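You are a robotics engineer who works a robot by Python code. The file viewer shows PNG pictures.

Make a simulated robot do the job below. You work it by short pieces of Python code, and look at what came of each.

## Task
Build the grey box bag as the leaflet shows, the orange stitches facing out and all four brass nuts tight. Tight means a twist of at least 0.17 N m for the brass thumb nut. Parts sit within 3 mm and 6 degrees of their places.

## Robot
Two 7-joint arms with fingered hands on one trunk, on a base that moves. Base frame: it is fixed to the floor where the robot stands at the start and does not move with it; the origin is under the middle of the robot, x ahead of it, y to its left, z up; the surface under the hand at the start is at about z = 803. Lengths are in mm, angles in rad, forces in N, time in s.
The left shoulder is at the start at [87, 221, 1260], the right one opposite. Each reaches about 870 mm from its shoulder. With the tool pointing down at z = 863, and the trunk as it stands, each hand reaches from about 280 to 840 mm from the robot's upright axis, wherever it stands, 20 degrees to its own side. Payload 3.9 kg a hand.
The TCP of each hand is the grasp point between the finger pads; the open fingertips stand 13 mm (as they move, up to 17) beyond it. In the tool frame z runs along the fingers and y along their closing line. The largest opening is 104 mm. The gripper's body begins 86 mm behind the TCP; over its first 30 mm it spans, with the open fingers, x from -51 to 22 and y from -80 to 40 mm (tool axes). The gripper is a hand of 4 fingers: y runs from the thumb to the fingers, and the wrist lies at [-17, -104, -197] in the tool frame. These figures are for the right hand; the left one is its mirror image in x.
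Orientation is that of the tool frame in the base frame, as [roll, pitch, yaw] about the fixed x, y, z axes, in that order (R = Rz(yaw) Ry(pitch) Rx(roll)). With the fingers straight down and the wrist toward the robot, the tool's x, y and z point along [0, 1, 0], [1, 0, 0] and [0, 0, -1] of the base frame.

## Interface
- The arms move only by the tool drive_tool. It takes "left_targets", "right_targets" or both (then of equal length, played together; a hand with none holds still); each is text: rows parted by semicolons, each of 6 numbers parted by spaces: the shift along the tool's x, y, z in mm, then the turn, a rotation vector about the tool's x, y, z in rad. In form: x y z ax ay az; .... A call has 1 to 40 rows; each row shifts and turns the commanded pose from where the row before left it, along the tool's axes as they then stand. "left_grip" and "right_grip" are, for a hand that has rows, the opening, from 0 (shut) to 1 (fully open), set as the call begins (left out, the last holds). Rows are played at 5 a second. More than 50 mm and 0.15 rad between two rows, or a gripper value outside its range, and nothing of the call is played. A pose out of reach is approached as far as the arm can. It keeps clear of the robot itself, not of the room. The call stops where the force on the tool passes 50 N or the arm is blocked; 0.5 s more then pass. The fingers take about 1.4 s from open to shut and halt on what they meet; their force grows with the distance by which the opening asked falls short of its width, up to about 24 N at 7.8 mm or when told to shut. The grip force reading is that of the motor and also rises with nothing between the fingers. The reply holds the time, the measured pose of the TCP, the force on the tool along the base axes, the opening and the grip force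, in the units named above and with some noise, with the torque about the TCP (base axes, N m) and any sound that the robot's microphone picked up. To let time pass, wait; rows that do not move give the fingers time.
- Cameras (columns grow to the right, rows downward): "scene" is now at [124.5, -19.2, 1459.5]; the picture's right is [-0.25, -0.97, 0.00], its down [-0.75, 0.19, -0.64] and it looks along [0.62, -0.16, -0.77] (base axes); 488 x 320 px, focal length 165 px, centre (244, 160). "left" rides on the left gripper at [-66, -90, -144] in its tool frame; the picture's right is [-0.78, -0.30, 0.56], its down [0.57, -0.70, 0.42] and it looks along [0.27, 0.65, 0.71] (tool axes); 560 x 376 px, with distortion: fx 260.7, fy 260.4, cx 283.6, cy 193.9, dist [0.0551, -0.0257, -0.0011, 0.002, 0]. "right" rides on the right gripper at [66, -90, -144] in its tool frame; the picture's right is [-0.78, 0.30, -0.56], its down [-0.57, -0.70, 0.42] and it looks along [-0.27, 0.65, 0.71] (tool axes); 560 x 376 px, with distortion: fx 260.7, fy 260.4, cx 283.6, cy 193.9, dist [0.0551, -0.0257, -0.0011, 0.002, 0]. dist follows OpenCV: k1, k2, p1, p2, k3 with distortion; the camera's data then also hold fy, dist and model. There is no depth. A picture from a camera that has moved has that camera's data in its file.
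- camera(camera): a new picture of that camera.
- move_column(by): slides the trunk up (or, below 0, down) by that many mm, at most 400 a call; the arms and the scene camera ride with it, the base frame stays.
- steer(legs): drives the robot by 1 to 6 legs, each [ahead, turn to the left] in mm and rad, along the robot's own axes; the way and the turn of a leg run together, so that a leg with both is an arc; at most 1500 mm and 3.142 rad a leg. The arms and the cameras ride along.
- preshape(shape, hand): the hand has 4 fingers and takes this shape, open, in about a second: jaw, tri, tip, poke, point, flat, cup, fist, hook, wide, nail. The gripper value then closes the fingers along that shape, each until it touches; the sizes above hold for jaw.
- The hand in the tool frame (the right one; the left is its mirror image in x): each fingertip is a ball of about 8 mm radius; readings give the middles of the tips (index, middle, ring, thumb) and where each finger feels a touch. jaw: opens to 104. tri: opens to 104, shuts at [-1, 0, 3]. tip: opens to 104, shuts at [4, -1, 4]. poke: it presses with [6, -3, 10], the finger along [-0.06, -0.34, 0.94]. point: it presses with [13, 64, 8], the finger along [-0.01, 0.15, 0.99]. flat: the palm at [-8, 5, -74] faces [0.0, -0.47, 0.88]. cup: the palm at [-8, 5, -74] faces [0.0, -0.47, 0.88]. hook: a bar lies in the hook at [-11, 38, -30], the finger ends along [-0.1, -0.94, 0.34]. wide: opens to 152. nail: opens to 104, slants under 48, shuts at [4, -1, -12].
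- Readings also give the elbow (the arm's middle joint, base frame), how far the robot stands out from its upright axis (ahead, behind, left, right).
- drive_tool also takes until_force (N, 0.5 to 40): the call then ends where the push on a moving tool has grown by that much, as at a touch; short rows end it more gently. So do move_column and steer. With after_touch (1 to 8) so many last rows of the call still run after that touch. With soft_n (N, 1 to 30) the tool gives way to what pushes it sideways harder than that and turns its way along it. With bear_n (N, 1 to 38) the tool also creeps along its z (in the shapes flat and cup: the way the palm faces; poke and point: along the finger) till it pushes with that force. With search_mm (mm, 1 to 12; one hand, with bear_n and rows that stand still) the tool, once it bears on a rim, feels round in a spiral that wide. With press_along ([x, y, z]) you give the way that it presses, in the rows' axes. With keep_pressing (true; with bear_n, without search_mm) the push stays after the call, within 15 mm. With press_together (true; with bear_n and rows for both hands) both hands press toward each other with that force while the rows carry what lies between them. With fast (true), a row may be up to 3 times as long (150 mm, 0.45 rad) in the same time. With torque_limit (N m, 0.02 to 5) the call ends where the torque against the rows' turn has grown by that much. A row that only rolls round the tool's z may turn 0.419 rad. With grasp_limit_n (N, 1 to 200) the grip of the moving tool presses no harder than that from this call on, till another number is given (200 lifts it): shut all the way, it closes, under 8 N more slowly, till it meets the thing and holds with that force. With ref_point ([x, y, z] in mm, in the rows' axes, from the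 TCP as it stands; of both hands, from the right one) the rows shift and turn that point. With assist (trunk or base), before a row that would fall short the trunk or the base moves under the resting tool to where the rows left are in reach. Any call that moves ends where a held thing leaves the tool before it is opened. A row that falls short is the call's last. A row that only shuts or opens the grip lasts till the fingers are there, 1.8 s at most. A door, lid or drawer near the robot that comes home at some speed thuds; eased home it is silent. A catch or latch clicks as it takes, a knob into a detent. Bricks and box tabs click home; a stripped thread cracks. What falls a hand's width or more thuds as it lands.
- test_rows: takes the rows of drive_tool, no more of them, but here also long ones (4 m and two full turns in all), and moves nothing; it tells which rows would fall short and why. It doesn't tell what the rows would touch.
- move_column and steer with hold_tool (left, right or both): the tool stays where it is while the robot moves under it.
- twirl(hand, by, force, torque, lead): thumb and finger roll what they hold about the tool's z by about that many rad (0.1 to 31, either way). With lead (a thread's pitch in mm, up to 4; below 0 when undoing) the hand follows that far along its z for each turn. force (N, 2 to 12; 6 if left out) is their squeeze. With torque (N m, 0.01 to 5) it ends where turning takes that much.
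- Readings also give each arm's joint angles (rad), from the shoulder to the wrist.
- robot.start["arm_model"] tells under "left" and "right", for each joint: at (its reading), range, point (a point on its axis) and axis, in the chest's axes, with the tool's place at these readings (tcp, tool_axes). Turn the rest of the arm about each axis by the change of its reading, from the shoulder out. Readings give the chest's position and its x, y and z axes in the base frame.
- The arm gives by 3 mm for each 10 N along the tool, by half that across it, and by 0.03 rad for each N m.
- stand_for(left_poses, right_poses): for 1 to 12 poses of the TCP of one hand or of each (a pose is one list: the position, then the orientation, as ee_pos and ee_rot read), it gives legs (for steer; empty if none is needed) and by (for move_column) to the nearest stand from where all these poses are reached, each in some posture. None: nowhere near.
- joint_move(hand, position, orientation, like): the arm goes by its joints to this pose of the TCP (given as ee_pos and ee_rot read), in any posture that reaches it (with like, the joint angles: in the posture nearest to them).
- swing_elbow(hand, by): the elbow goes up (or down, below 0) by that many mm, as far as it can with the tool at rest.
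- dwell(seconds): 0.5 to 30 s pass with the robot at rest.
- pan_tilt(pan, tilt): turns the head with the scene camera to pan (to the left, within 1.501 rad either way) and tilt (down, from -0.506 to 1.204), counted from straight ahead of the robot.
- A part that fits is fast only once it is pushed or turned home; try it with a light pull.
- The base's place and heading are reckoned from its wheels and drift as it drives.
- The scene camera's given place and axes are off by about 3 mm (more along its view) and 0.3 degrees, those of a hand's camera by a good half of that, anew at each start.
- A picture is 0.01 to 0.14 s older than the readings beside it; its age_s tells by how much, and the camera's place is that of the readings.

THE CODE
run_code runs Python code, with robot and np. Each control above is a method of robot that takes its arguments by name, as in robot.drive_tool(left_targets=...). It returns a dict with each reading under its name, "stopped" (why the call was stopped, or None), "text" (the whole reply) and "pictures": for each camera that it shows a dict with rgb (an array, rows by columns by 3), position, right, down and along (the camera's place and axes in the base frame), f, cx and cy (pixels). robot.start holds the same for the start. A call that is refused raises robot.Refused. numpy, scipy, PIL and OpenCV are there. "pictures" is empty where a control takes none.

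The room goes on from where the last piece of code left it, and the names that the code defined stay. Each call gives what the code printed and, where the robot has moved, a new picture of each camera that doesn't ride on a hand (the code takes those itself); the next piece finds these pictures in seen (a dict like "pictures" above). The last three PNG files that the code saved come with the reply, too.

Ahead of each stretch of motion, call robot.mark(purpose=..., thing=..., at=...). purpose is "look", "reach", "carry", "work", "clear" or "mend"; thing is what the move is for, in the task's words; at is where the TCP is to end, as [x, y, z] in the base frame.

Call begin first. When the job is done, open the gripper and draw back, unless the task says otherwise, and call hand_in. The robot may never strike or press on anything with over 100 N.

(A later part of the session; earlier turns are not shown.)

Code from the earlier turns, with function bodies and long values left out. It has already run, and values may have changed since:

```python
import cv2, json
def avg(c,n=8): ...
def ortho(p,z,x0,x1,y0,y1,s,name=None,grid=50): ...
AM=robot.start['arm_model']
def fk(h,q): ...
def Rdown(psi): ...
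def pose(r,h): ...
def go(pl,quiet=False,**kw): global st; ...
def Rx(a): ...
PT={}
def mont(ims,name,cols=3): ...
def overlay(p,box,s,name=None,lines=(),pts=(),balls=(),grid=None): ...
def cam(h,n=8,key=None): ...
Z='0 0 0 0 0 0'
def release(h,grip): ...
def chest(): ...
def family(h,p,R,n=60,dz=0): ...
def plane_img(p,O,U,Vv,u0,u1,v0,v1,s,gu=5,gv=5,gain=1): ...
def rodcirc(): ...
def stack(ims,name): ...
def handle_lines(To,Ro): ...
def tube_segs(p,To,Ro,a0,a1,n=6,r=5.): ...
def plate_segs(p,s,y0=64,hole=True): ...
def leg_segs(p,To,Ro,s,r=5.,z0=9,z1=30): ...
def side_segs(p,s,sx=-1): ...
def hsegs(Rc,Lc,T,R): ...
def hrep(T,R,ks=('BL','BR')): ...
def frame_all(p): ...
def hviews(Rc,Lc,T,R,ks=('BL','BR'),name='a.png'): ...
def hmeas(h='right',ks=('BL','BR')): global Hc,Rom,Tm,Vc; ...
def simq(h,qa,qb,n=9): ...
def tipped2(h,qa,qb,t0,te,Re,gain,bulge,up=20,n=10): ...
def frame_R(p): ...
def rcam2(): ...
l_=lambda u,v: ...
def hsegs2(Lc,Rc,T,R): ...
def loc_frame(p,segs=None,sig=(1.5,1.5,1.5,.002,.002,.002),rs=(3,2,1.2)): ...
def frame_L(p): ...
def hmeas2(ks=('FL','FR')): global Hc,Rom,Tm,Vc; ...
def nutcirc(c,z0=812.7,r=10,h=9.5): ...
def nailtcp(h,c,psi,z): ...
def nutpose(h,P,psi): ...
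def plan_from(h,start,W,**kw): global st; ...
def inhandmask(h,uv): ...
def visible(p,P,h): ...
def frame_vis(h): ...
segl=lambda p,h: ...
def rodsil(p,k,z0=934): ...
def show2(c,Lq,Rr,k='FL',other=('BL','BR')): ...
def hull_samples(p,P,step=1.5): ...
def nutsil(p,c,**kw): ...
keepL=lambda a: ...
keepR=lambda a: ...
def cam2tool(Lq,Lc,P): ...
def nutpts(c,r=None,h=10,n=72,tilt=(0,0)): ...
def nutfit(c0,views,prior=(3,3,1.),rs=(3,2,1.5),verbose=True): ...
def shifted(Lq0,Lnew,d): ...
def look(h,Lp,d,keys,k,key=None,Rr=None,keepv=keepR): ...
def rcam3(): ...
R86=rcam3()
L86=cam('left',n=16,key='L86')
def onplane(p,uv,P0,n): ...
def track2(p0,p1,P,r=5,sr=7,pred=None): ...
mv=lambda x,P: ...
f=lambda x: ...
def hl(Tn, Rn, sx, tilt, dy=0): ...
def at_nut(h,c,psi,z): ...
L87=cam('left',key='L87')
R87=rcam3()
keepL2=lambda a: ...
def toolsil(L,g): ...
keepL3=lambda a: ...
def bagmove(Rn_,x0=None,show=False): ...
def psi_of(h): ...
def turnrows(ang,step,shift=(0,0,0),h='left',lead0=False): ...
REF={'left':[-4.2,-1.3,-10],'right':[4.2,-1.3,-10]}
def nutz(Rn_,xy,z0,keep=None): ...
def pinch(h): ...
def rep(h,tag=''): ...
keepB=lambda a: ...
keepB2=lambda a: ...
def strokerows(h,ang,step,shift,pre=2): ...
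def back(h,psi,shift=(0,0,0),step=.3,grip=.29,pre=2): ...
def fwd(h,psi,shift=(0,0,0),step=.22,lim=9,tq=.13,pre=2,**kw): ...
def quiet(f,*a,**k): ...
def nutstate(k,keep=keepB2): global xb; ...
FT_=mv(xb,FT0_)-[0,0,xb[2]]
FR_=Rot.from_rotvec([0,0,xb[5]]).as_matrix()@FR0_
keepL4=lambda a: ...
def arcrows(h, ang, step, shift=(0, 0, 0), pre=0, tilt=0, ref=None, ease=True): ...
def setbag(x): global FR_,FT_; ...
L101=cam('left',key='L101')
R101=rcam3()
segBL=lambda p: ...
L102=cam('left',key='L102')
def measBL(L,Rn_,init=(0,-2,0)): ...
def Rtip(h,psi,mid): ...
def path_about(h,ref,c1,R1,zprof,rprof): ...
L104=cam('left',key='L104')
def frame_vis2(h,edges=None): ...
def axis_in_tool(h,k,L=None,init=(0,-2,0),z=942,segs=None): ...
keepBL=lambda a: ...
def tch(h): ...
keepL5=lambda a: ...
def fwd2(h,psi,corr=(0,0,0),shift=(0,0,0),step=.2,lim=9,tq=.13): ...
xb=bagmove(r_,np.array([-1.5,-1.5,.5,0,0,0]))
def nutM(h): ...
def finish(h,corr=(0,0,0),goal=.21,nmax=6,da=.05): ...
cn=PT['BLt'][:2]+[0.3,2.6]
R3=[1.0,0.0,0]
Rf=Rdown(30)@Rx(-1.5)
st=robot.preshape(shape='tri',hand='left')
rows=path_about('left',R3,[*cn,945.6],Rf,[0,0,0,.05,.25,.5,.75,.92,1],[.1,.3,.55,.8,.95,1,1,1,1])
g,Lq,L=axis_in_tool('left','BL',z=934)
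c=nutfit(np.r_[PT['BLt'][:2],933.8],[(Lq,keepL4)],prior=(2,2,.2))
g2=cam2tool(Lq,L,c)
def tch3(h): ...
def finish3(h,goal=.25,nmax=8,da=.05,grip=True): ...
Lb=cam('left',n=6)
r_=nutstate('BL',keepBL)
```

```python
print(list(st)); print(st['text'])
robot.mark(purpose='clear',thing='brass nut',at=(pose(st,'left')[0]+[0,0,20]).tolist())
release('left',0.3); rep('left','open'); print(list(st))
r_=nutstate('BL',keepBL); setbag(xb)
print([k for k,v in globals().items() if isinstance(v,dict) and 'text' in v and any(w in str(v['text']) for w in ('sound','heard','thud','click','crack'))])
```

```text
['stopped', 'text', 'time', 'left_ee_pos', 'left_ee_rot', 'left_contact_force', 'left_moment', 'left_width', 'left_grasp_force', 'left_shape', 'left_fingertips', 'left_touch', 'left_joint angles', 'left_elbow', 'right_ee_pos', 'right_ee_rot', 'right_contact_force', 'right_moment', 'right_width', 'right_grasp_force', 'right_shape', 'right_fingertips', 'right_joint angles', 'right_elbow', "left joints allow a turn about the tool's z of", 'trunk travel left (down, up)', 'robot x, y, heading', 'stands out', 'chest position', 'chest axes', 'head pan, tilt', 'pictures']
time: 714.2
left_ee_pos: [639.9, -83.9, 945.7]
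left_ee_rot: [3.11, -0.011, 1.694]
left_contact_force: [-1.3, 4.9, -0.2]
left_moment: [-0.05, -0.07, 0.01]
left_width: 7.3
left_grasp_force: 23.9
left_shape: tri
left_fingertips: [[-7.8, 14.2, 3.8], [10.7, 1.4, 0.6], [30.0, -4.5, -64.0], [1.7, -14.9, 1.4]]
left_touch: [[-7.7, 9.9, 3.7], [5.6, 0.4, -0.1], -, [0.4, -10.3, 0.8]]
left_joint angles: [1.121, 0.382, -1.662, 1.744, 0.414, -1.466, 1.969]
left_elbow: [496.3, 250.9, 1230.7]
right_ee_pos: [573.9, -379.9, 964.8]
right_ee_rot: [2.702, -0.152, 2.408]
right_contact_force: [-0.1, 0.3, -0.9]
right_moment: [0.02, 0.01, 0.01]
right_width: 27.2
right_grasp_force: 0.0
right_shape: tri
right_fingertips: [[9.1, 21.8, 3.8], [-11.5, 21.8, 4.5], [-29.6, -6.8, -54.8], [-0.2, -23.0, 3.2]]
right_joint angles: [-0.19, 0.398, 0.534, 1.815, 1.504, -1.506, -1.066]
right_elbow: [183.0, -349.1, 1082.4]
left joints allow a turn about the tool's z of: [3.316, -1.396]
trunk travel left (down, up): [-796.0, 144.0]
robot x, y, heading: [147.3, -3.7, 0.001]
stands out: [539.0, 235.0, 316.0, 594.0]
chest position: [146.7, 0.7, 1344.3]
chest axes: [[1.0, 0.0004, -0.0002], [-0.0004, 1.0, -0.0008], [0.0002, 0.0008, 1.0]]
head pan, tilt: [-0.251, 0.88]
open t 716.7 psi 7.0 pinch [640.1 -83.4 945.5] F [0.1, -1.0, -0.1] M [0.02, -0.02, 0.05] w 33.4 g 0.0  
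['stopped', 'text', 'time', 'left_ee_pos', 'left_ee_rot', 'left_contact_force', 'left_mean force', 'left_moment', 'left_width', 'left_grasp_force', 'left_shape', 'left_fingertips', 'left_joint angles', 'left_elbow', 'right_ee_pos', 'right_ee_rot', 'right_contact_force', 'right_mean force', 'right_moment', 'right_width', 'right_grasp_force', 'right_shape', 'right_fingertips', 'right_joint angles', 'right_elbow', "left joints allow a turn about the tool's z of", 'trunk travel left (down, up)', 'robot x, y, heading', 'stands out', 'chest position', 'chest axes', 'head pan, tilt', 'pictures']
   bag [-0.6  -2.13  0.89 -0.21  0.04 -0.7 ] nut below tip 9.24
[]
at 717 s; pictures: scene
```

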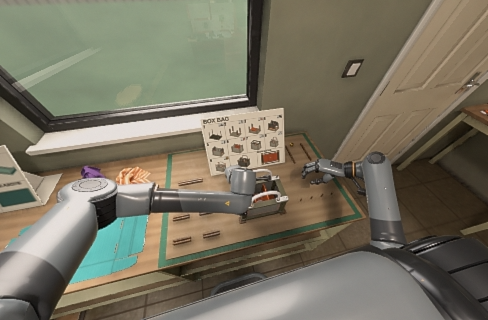

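```python
KNOWN=set(st)|{'left_touch','right_touch'}
def rep(h,tag=''):
    extra={k:st[k] for k in st if k not in KNOWN and 'allow' not in k}
    print(tag,'t',st['time'],'psi %.1f'%psi_of(h),'pinch',np.round(pinch(h),1),'F',st[h+'_contact_force'],'M',st[h+'_moment'],'w',st[h+'_width'],'g',st[h+'_grasp_force'],(st['stopped'] or '')[:90],extra or '',st['text'].split('head pan')[1].split('\n',1)[1:] if not st['stopped'] else '')
cn=PT['BLt'][:2]+[0.0,2.8]; R2_=[-3.0,-2.3,0]
robot.mark(purpose='reach',thing='brass nut, with the fingertip pinch',at=[cn[0],cn[1]+3,945])
rows=path_about('left',R2_,[*cn,964],Rdown(20),[.15,.45,.75,.95,1,1],[0,.08,.3,.55,.8,1])
go({'left_targets':rows},quiet=True)
st=robot.preshape(shape='tip',hand='left')
rows=path_about('left',R2_,[*cn,945.0],Rdown(34)@Rx(-1.2),[0,0,0,.05,.25,.5,.75,.92,1],[.1,.3,.55,.8,.95,1,1,1,1])
go({'left_targets':rows+'; '+Z+'; '+Z},left_grip=.3,grasp_limit_n=10,quiet=True); REF['left']=[-3.0,-2.3,3]; rep('left','down'); print(st['left_mean force'])
def centring(h,k,keep):
    g,Lq,L=quiet(axis_in_tool,h,k,z=934); c=nutfit(np.r_[PT[k+'t'][:2],933.8],[(Lq,keep)],prior=(2,2,.2),verbose=False); g2=cam2tool(Lq,L,c); print('axis',np.round(g,1),'nut',np.round(g2,1)); return .3*g+.7*g2,Lq,c
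g,Lq,c=centring('left','BL',keepL4)
overlay(Lq,(220,150,440,376),4,'l.png',lines=[nutsil(Lq,c)]+[(np.array([a,b])@FR_.T+FT_,(255,0,255)) for _,a,b in frame_vis2('left')(Lq)])
```

```text
down t 721.5 psi 34.0 pinch [641.2 -86.9 944.6] F [0.3, 0.2, -0.2] M [-0.03, 0.02, -0.02] w 30.2 g 0.0   []
[-0.14, 0.01, -0.3]
axis [-1.6 -1.8 10.3] nut [-2.7 -2.5 10.4]
at 722 s; pictures: scene, l.png
```

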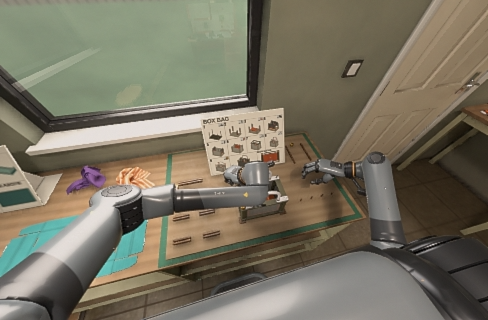

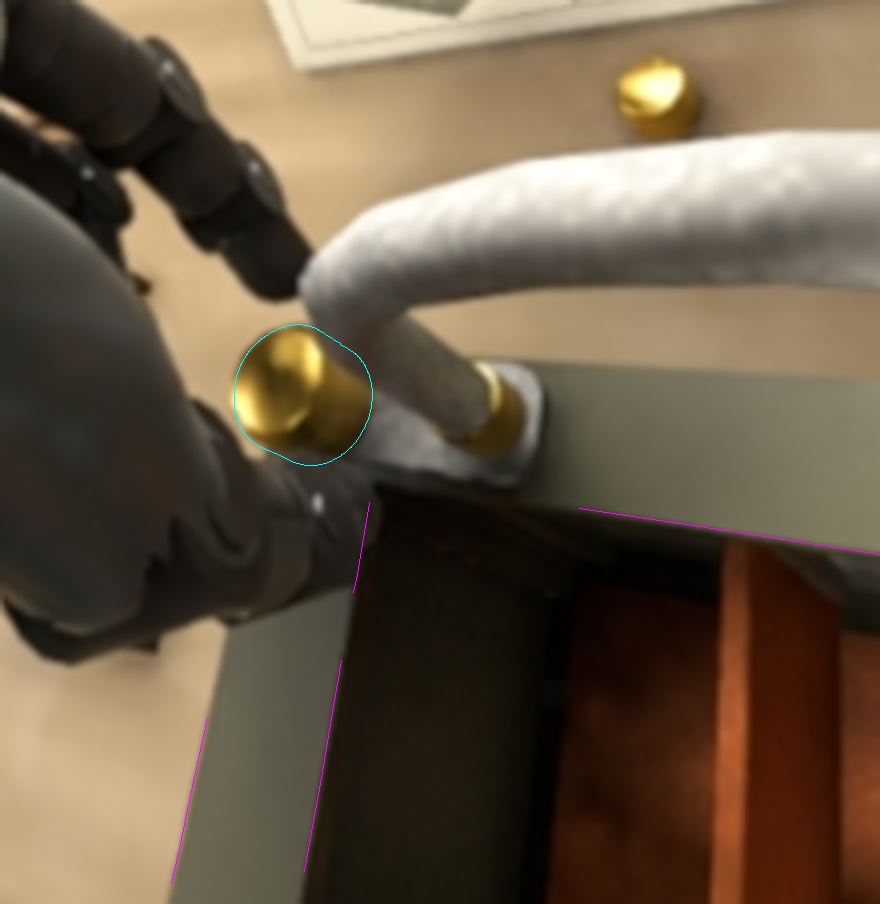

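```python
def finish(h,corr=(0,0,0),goal=.2,nmax=9,da=.05,grip=True,fmax=4.5):
    ms=[]
    if grip:
        go({h+'_targets':'%.2f %.2f %.2f 0 0 0; '%tuple(corr)+Z},quiet=True,grasp_limit_n=200,**{h+'_grip':0}); rep(h,'grip'); print('   M %.3f'%nutM(h),st[h+'_fingertips'][::3],tch(h))
    for i in range(nmax):
        ft=st[h+'_fingertips']; F=pose(st,h)[1].T@np.array(st[h+'_contact_force'])
        if np.linalg.norm(F[:2])>fmax or ft[0][1]-ft[3][1]<25.5 or ft[3][2]<.7: print('unsteady'); return ms,False
        go({h+'_targets':'%.2f %.2f 0 0 0 %.3f'%(*np.clip(F[:2]*.12,-.4,.4),da)},ref_point=REF[h],quiet=True); rep(h,'turn'); ms.append(nutM(h)); print('   M %.3f'%ms[-1],st[h+'_fingertips'][::3],tch(h))
        if len(ms)>1 and np.mean(ms[-2:])>=goal: return ms,True
    return ms,False
robot.mark(purpose='work',thing='brass nut',at=pose(st,'left')[0].tolist())
ms,ok=finish('left',(0.2,0,0.6)); print(np.round(ms,3),ok)
robot.mark(purpose='clear',thing='brass nut',at=(pose(st,'left')[0]+[0,0,30]).tolist())
release('left',0.32); rep('left','open')
r_=nutstate('BL',keepBL); setbag(xb)
```

```text
grip t 723.0 psi 34.2 pinch [641.  -87.1 944.2] F [-0.8, -0.9, 0.6] M [0.01, -0.03, 0.22] w 14.3 g 24.2   []
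   M 0.223 [[-7.9, 11.5, 4.6], [-0.4, -19.5, 3.0]] [[-8.0, 7.4, 4.8], [0.8, -13.4, 4.1]]
turn t 723.7 psi 31.5 pinch [640.7 -86.6 944.1] F [-1.6, -1.2, -0.1] M [-0.01, -0.03, 0.18] w 13.1 g 24.1   []
   M 0.186 [[-7.9, 11.5, 4.6], [0.1, -18.3, 2.0]] [[-8.9, 7.5, 4.2], [-1.4, -14.0, 2.4]]
turn t 724.3 psi 28.8 pinch [640.9 -86.9 944.2] F [-1.0, -1.9, 0.5] M [-0.01, -0.01, 0.15] w 13.0 g 23.7   []
   M 0.153 [[-7.9, 11.5, 4.2], [0.1, -18.3, 2.0]] [[-6.7, 7.5, 3.8], [-1.1, -13.3, 3.6]]
turn t 724.9 psi 25.9 pinch [640.2 -90.  942.7] F [1.7, -4.2, -0.8] M [0.02, -0.01, 0.11] w 12.2 g 24.0   []
   M 0.101 [[-8.4, 10.0, 3.9], [2.3, -17.9, 2.4]] [[-4.5, 5.8, 2.8], [3.2, -13.3, 2.4]]
unsteady
[0.19 0.15 0.1 ] False
open t 727.2 psi 25.9 pinch [640.7 -87.2 944.2] F [0.8, 0.9, -0.2] M [-0.03, -0.01, -0.04] w 35.4 g 0.1   []
   bag [-0.11 -0.47  0.35 -0.26  0.21 -0.18] nut below tip 8.77
at 727 s; pictures: scene
```

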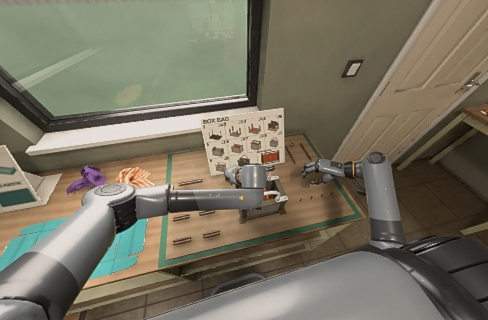

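```python
Lx=cam('left',key='L110'); g,Lq,L=axis_in_tool('left','BL',Lx,z=934)
N1=nutfit([764,-106.5,812.7],[(Lq,None)],prior=(4,4,.2))[:2]
print({k:np.round(PT[k],1) for k in ('lfTL','lfTR')})
ortho(Lq,812.7,720,860,-220,0,5,'c.png',grid=20)
print(chest(), AM['right']['rng'])
for psi in (85,95,105):
  for dz in (0,-40,-80):
    p,R=nailtcp('right',N1,psi,807)
    f=family('right',p,R,n=24,dz=dz); print(psi,dz,[(round(float(o[0]),2),np.round(o[1],2).tolist(),np.round(o[2]+[0,0,dz]).tolist()) for o in f[:2]])
```

```text
loc_frame [ 0.2  -3.27 -0.56] [ 0.84  0.18 -7.7 ] [-0.05, 0.02, 0.01]
nut [ 760.41 -109.63  812.69] bias [-0.02] [17]
{'lfTL': array([ 949.4,   21.2, 1077.3]), 'lfTR': array([ 933.9, -398.6, 1077.8])}
[ 147.    -0.9 1344.1] [[-1.15  2.97]
 [-0.4   2.57]
 [-2.57  2.57]
 [ 0.03  2.51]
 [-2.86  2.86]
 [-2.01  2.01]
 [-3.    3.  ]]
85 0 [(0.42, [1.0, 0.29, -1.2, 0.45, 2.03, -0.95, -1.55], [483.0, -236.0, 1204.0]), (0.38, [1.02, 0.28, -1.28, 0.42, 2.13, -0.94, -1.58], [485.0, -231.0, 1207.0])]
85 -40 [(0.86, [0.85, 0.47, -0.95, 0.89, 1.66, -1.0, -1.26], [462.0, -297.0, 1149.0]), (0.58, [0.7, 0.18, -0.26, 0.84, 1.0, -1.28, -1.36], [436.0, -240.0, 1104.0])]
85 -80 [(0.96, [0.83, 0.56, -0.91, 1.08, 1.6, -1.04, -1.13], [456.0, -323.0, 1115.0]), (0.74, [0.68, 0.34, -0.47, 1.06, 1.19, -1.27, -1.18], [433.0, -283.0, 1070.0])]
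95 0 []
95 -40 [(0.6, [0.85, 0.24, -0.5, 0.64, 1.29, -1.27, -1.54], [466.0, -241.0, 1139.0]), (0.58, [0.84, 0.19, -0.38, 0.62, 1.16, -1.3, -1.56], [464.0, -232.0, 1136.0])]
95 -80 [(0.81, [1.07, 0.56, -1.29, 0.9, 2.05, -1.01, -1.42], [491.0, -303.0, 1164.0]), (0.8, [0.86, 0.45, -0.81, 0.92, 1.57, -1.21, -1.36], [466.0, -295.0, 1114.0])]
105 0 []
105 -40 []
105 -80 [(0.68, [1.0, 0.4, -0.97, 0.71, 1.77, -1.27, -1.59], [488.0, -267.0, 1140.0]), (0.66, [1.06, 0.43, -1.13, 0.7, 1.93, -1.22, -1.62], [494.0, -269.0, 1152.0])]
at 727 s; pictures: c.png
```

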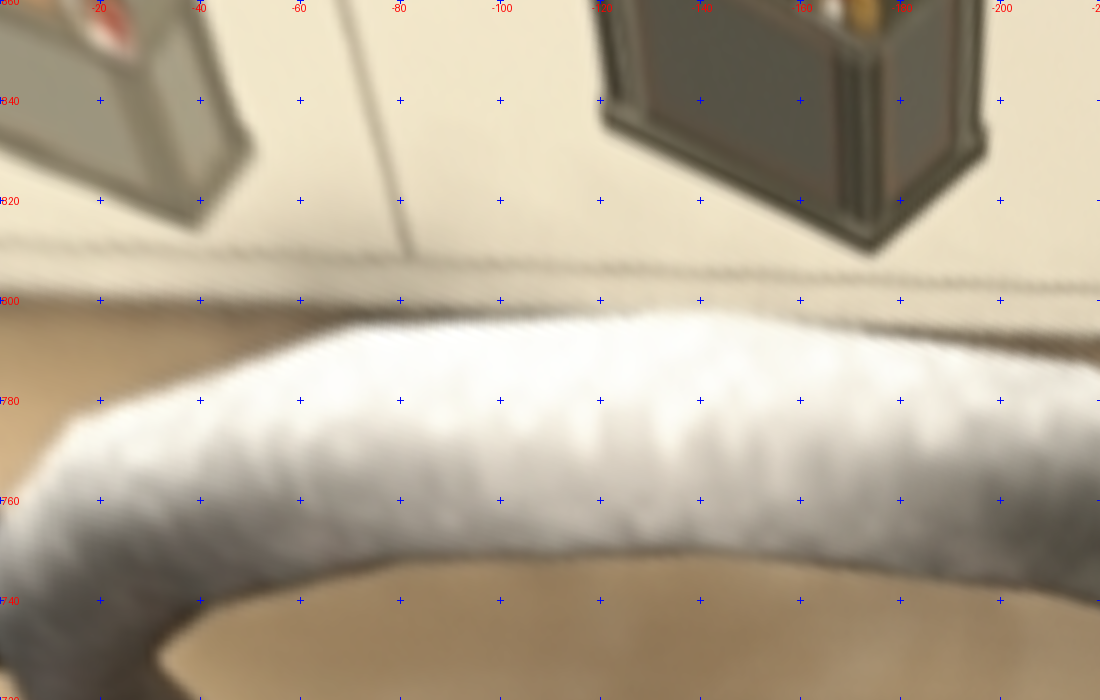

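```python
def relocated(L,x):
    setbag(x); q=dict(L); q['position']=L['position']+[0,-2,0]; return loc_frame(q,frame_vis2('left'),rs=(6,3,1.2),sig=(2,2,1,.002,.002,.002))
xnow=xb.copy(); xold=np.array([-1.33,-1.46,0.29,0,0,np.radians(-.19)])
Qa=relocated(L104,xold); Qb=relocated(L102,xold); setbag(xnow)
for Q in (Qa,Qb): print(nutfit([764,-106.5,812.7],[(Q,None)],prior=(4,4,.2)))
mont([ortho(Qa,812.7,730,850,-170,-10,5,grid=10),ortho(Qb,812.7,730,850,-170,-10,5,grid=10)],'c.png',2)
# my curled fingers, seen from the side
def toolplane(Rv,L,x,name=None):
    t,R=L['ee']; return plane_img(Rv,t+R@[x,0,0],R[:,1],-R[:,2],-70,80,-20,110,4,10,10,gain=1.6)
mont([toolplane(R101,L101,30),toolplane(R87,L87,30)],'d.png',2)
t,R=L86['ee']; plane_img(R86,t+R@[0,40,0],R[:,0],-R[:,2],-40,70,-20,110,6,10,10,gain=1.6).save('e.png')
```

```text
loc_frame [ 0.69 -1.7   0.17] [ 0.09  0.12 -4.34] [-0.0, 0.02, -0.06]
loc_frame [-0.94 -1.34 -1.05] [ 0.74  0.65 -4.69] [-0.0, -0.02, 0.06]
nut [ 764.1  -109.67  812.69] bias [-0.17] [35]
[ 764.1  -109.67  812.69]
nut [ 763.65 -109.21  812.7 ] bias [-0.06] [22]
[ 763.65 -109.21  812.7 ]
at 727 s; pictures: c.png, d.png, e.png
```

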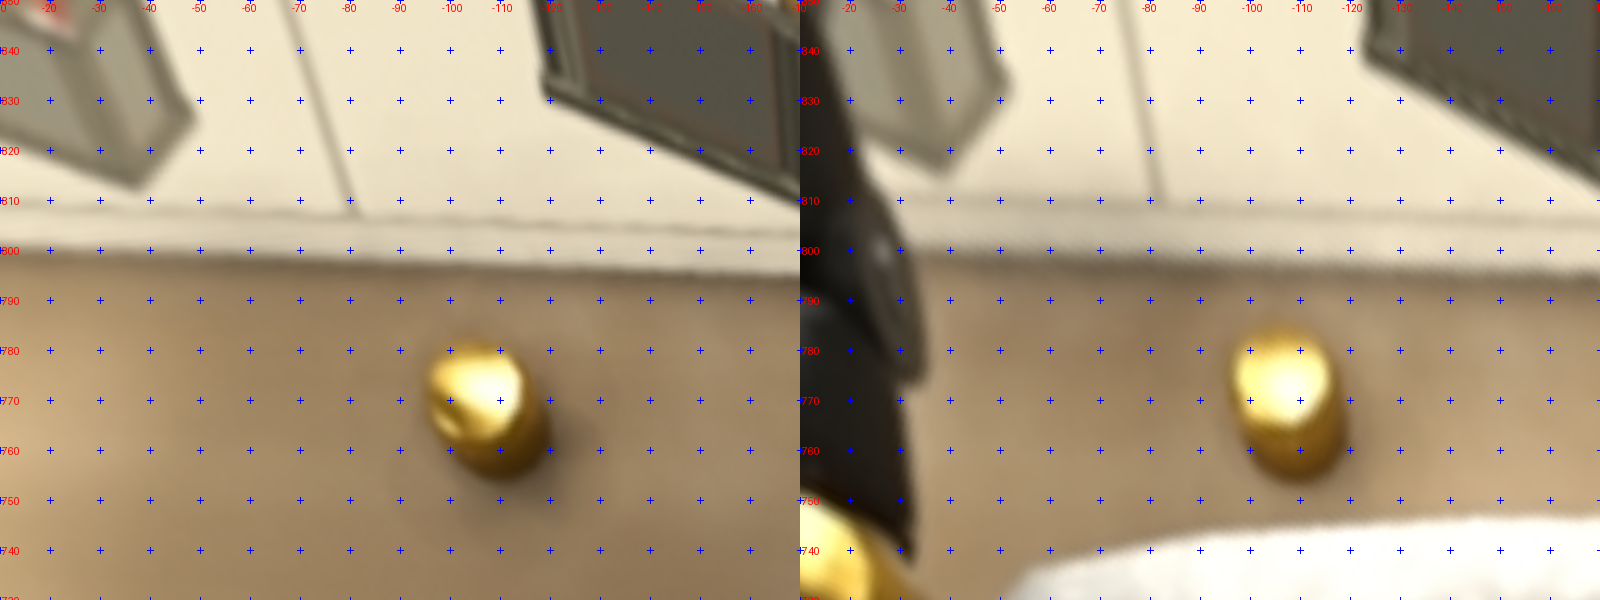

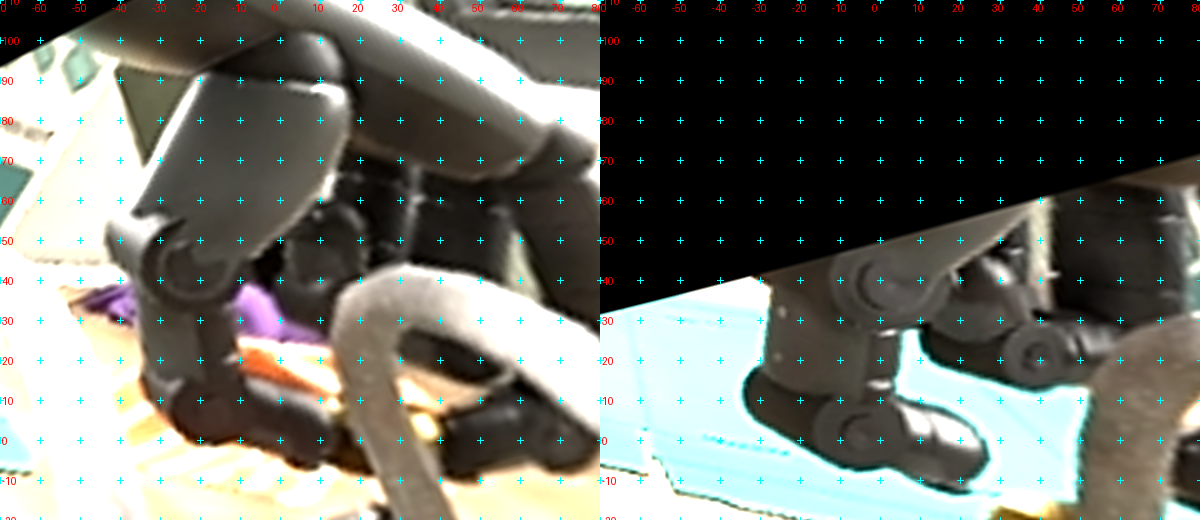

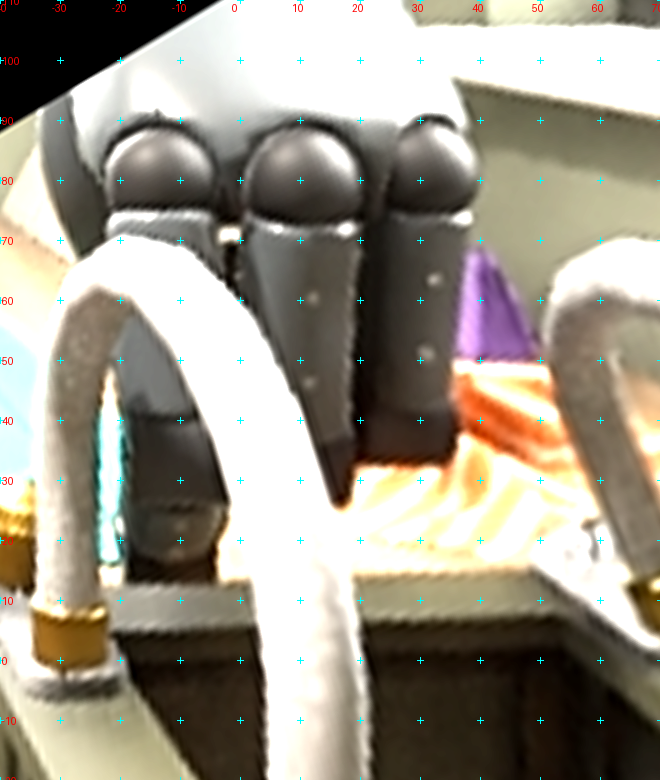

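```python
N1=np.array([764.,-109.5])
S=avg('scene',8)
out=[]
for h in ('left','right'):
    t_,R_,P_,A_=fk(h,np.array(st[h+'_joint angles'])); P_=P_+chest(); print(h,np.round(P_),np.round(t_+chest()))
    out+=[np.r_[P_[2:],[t_+chest()]]]
    out+=[(np.array([P_[i]-60*A_[i],P_[i]+60*A_[i]]),(255,0,255)) for i in (5,)]
t_,R_,P_,A_=fk('left',np.array(st['left_joint angles'])); P_=P_+chest()
overlay(S,(60,130,420,260),5,'s.png',lines=out,balls=[(P_[5],40),((P_[3]+P_[5])/2,40)])
```

```text
left [[ 217.  153. 1344.]
 [ 235.  219. 1354.]
 [ 311.  228. 1314.]
 [ 487.  220. 1210.]
 [ 504.  117. 1167.]
 [ 536. -119. 1138.]
 [ 567. -104. 1095.]] [642. -86. 944.]
right [[ 217. -154. 1344.]
 [ 213. -224. 1345.]
 [ 196. -257. 1266.]
 [ 183. -349. 1084.]
 [ 280. -409. 1086.]
 [ 482. -537. 1094.]
 [ 512. -499. 1069.]] [ 574. -381.  965.]
at 727 s; pictures: s.png
```

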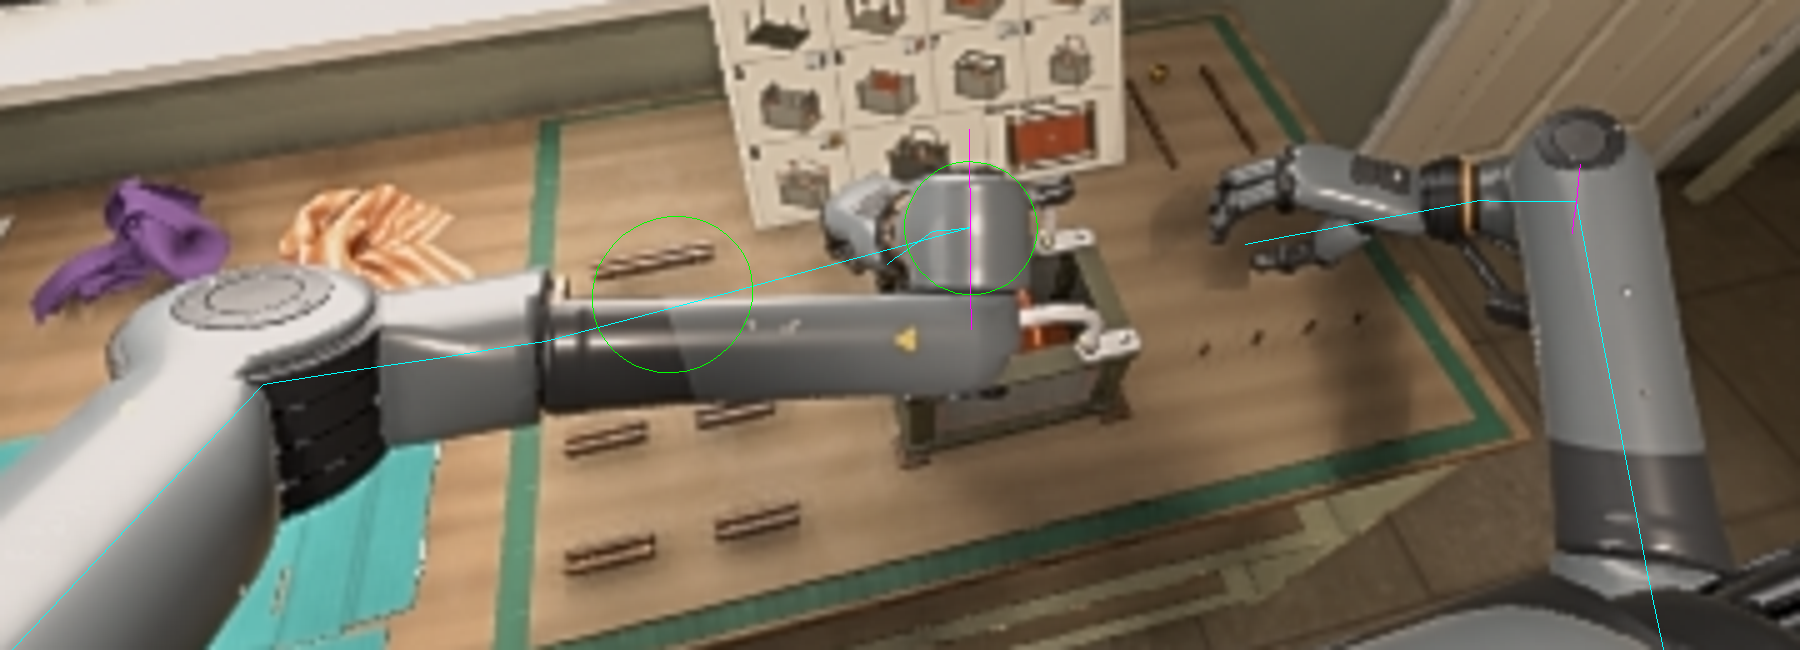

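```python
import linecache
from PIL import Image
S=avg('scene',8); Lc=cam('left'); Rc=cam('right')
Image.fromarray(cv2.resize(S['rgb'],None,fx=3.5,fy=3.5,interpolation=cv2.INTER_CUBIC)).save('a.png')
Image.fromarray(cv2.resize(Lc['rgb'],None,fx=2.5,fy=2.5,interpolation=cv2.INTER_CUBIC)).save('b.png')
Image.fromarray(cv2.resize(Rc['rgb'],None,fx=2.5,fy=2.5,interpolation=cv2.INTER_CUBIC)).save('c.png')
```

```text
at 727 s; pictures: a.png, b.png, c.png
```

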